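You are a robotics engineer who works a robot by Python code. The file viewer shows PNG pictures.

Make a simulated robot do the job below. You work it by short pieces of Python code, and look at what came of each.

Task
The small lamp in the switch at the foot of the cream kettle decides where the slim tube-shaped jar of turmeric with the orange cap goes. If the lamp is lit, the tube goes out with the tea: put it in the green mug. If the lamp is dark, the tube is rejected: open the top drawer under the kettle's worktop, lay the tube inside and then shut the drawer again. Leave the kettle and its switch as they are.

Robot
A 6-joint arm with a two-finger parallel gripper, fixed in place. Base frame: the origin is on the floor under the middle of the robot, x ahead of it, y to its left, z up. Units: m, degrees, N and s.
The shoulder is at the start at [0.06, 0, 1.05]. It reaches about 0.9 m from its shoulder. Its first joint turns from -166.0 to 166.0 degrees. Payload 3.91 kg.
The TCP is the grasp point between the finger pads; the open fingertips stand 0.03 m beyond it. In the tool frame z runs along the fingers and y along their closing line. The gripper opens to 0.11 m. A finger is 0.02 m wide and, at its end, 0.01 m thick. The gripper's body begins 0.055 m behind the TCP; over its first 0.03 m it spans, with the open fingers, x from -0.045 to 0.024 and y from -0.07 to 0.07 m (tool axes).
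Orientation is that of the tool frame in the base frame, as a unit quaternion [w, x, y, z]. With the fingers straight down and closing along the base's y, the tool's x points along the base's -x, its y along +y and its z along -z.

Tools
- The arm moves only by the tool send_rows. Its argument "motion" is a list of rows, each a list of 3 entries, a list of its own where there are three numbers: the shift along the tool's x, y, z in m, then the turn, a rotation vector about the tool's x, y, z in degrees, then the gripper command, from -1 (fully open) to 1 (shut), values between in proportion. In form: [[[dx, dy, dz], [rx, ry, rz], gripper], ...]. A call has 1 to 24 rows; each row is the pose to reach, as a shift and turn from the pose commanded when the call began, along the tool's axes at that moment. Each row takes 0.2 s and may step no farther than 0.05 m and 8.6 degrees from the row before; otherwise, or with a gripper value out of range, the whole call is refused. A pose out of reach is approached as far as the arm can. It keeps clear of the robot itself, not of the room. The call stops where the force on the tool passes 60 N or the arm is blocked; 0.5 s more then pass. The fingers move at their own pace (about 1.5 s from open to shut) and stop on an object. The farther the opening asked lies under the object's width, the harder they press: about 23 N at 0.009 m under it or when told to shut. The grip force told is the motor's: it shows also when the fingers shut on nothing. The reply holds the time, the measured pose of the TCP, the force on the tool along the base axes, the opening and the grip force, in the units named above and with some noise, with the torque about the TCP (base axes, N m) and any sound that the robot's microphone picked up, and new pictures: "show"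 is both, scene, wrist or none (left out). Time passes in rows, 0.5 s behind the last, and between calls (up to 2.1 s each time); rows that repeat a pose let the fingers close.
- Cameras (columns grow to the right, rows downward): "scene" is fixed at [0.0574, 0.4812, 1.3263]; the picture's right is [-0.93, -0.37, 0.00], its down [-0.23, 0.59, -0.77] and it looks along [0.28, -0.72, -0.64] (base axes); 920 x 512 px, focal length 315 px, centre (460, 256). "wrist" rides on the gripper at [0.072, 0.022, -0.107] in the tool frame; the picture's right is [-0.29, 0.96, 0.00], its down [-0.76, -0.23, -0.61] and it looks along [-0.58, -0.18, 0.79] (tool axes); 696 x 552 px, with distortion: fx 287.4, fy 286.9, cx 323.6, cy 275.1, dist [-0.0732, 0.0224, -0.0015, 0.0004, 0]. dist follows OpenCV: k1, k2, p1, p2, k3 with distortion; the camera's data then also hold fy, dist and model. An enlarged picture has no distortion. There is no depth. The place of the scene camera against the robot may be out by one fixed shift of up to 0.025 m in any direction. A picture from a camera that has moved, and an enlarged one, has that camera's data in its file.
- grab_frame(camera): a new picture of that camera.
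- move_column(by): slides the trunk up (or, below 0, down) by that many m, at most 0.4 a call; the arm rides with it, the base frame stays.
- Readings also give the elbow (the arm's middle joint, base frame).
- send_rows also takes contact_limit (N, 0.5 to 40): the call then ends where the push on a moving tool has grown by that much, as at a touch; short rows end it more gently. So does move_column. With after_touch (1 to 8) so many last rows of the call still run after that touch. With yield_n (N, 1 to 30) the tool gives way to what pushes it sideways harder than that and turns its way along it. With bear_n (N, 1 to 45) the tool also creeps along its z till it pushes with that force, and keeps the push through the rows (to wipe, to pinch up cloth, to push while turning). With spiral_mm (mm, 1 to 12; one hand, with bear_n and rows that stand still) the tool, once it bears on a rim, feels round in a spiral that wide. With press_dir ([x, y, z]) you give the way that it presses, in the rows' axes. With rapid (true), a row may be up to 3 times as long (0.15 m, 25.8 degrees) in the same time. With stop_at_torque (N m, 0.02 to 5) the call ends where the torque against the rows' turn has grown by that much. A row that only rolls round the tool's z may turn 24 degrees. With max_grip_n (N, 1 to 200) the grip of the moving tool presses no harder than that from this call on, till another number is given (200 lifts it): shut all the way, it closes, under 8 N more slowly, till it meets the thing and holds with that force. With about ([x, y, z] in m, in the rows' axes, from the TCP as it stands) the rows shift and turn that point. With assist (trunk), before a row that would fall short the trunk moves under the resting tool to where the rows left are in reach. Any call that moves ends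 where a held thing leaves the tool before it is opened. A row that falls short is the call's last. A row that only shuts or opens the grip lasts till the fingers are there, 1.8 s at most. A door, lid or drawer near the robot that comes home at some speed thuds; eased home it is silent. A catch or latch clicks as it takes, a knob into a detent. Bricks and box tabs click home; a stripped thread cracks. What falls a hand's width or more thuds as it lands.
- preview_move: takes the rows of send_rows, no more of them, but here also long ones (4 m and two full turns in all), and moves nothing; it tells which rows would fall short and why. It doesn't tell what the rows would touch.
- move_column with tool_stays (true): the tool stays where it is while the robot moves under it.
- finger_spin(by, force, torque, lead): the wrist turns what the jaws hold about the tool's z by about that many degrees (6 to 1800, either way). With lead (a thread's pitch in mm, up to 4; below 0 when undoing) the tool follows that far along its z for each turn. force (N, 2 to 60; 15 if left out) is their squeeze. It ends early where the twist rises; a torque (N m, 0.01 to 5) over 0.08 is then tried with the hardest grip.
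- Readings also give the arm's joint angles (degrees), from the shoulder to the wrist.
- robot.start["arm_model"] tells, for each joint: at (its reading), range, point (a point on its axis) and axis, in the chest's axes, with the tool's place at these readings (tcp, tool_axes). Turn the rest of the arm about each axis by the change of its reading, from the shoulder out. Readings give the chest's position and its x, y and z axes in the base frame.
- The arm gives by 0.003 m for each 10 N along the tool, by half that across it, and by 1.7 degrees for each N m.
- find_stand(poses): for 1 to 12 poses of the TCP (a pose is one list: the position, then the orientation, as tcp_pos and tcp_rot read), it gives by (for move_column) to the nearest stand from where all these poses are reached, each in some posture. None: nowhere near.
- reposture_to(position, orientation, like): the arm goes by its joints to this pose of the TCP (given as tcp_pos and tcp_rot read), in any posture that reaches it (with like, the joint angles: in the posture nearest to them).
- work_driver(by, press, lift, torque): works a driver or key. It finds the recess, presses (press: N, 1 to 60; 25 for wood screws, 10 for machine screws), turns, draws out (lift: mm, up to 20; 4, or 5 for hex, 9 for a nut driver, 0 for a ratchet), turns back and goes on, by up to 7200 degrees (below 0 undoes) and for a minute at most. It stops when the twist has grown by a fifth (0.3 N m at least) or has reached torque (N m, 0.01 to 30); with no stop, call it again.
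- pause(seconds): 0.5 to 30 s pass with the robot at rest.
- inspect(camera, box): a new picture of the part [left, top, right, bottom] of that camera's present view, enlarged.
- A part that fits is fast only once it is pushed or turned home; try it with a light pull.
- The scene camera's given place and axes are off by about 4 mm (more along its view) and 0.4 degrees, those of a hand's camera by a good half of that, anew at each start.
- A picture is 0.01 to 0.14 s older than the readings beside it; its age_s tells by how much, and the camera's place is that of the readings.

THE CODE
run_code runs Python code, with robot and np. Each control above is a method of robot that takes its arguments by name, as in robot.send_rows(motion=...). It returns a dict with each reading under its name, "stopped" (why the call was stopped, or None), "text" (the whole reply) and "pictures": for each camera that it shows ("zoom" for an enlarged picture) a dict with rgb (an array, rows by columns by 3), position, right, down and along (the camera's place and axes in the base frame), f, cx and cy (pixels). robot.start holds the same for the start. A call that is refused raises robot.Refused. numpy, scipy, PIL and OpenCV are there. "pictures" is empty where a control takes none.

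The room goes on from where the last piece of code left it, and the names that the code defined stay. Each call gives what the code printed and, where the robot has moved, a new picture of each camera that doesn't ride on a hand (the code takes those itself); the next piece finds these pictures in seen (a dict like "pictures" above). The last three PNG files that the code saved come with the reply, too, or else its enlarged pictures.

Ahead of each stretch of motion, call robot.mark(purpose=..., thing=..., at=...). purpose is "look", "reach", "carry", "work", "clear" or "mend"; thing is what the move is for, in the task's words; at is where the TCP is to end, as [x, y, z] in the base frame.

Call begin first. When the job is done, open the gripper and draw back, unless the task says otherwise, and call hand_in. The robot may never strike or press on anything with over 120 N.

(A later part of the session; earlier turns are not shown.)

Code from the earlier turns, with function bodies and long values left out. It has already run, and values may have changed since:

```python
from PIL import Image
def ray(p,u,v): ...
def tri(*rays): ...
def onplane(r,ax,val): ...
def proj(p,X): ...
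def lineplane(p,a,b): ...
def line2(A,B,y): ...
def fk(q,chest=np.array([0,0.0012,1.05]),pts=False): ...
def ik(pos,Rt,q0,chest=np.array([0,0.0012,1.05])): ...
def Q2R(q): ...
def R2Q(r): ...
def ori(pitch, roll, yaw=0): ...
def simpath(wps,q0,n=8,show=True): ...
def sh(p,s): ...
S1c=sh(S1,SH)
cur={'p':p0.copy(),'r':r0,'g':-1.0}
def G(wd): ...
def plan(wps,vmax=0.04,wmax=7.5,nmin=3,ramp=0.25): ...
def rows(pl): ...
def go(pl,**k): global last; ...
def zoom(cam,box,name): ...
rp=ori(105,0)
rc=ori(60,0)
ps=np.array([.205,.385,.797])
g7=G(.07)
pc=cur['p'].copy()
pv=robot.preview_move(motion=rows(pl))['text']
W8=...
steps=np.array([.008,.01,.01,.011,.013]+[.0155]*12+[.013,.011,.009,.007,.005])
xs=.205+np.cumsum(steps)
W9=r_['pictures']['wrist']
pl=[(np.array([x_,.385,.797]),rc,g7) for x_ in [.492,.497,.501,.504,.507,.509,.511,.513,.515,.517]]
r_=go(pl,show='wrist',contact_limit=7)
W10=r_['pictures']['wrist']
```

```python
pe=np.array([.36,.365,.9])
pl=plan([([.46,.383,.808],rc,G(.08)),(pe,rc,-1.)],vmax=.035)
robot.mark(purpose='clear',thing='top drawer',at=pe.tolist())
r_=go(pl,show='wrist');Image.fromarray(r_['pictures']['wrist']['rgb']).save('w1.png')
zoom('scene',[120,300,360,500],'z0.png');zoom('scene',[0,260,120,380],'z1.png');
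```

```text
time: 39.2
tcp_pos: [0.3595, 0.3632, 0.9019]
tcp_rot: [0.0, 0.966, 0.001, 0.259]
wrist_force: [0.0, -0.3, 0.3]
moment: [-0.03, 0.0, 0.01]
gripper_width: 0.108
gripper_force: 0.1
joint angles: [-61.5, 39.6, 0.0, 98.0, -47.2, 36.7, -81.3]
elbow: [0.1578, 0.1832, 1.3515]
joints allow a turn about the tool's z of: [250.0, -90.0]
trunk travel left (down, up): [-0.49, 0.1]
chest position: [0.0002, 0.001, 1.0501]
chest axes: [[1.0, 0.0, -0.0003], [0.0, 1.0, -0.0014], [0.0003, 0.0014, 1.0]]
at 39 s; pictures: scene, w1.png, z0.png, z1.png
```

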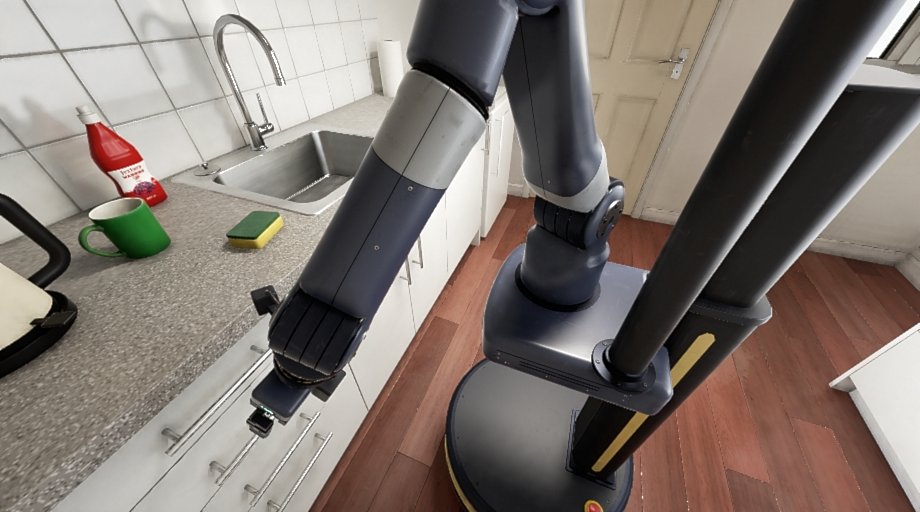

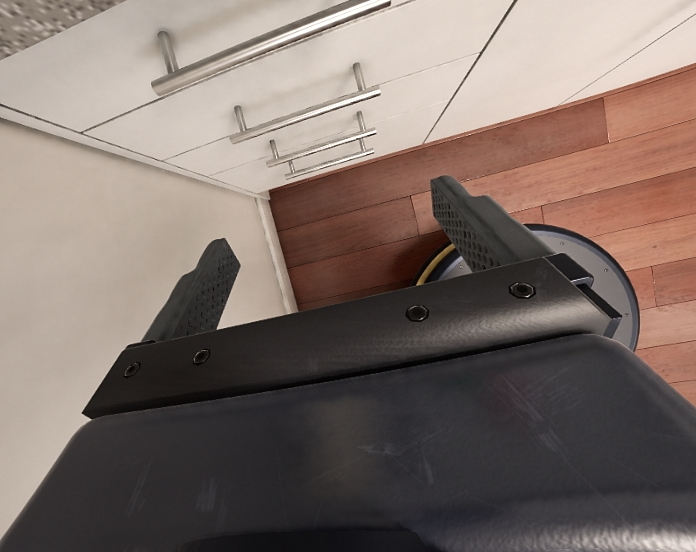

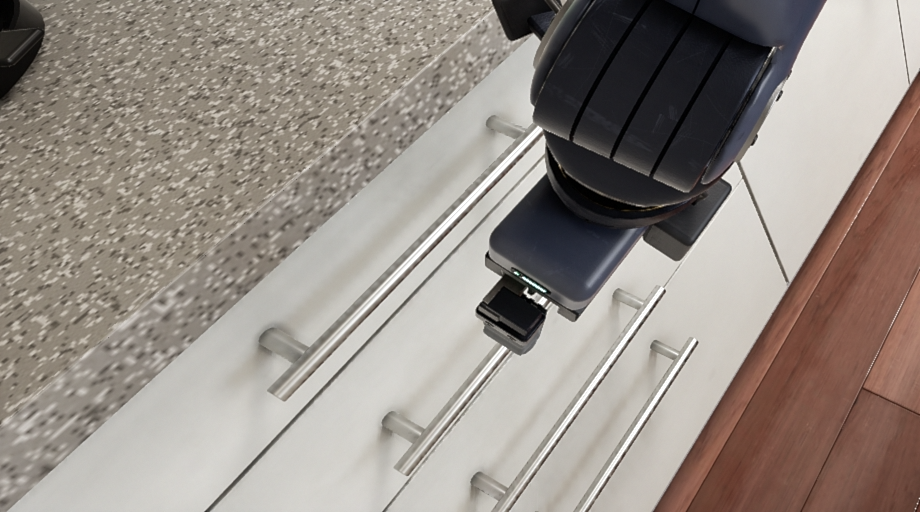

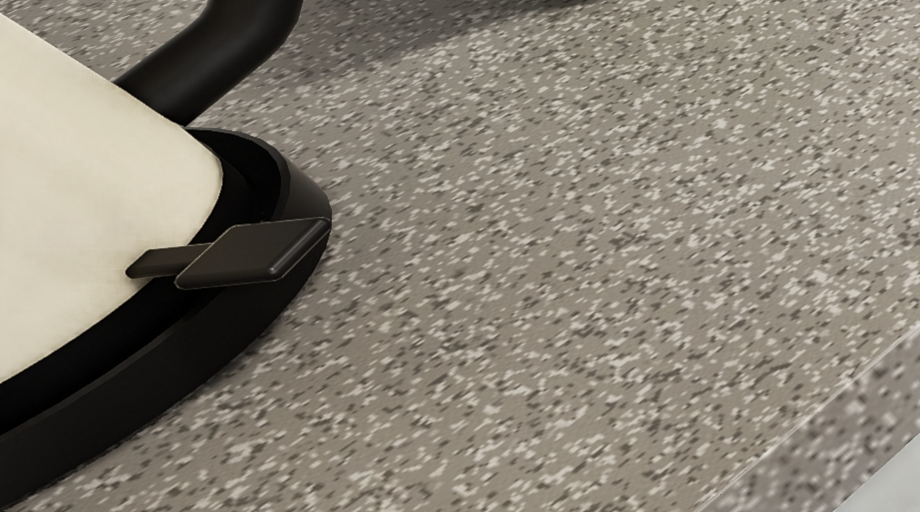

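Request:
hand_in()

```text
Handed in.
```

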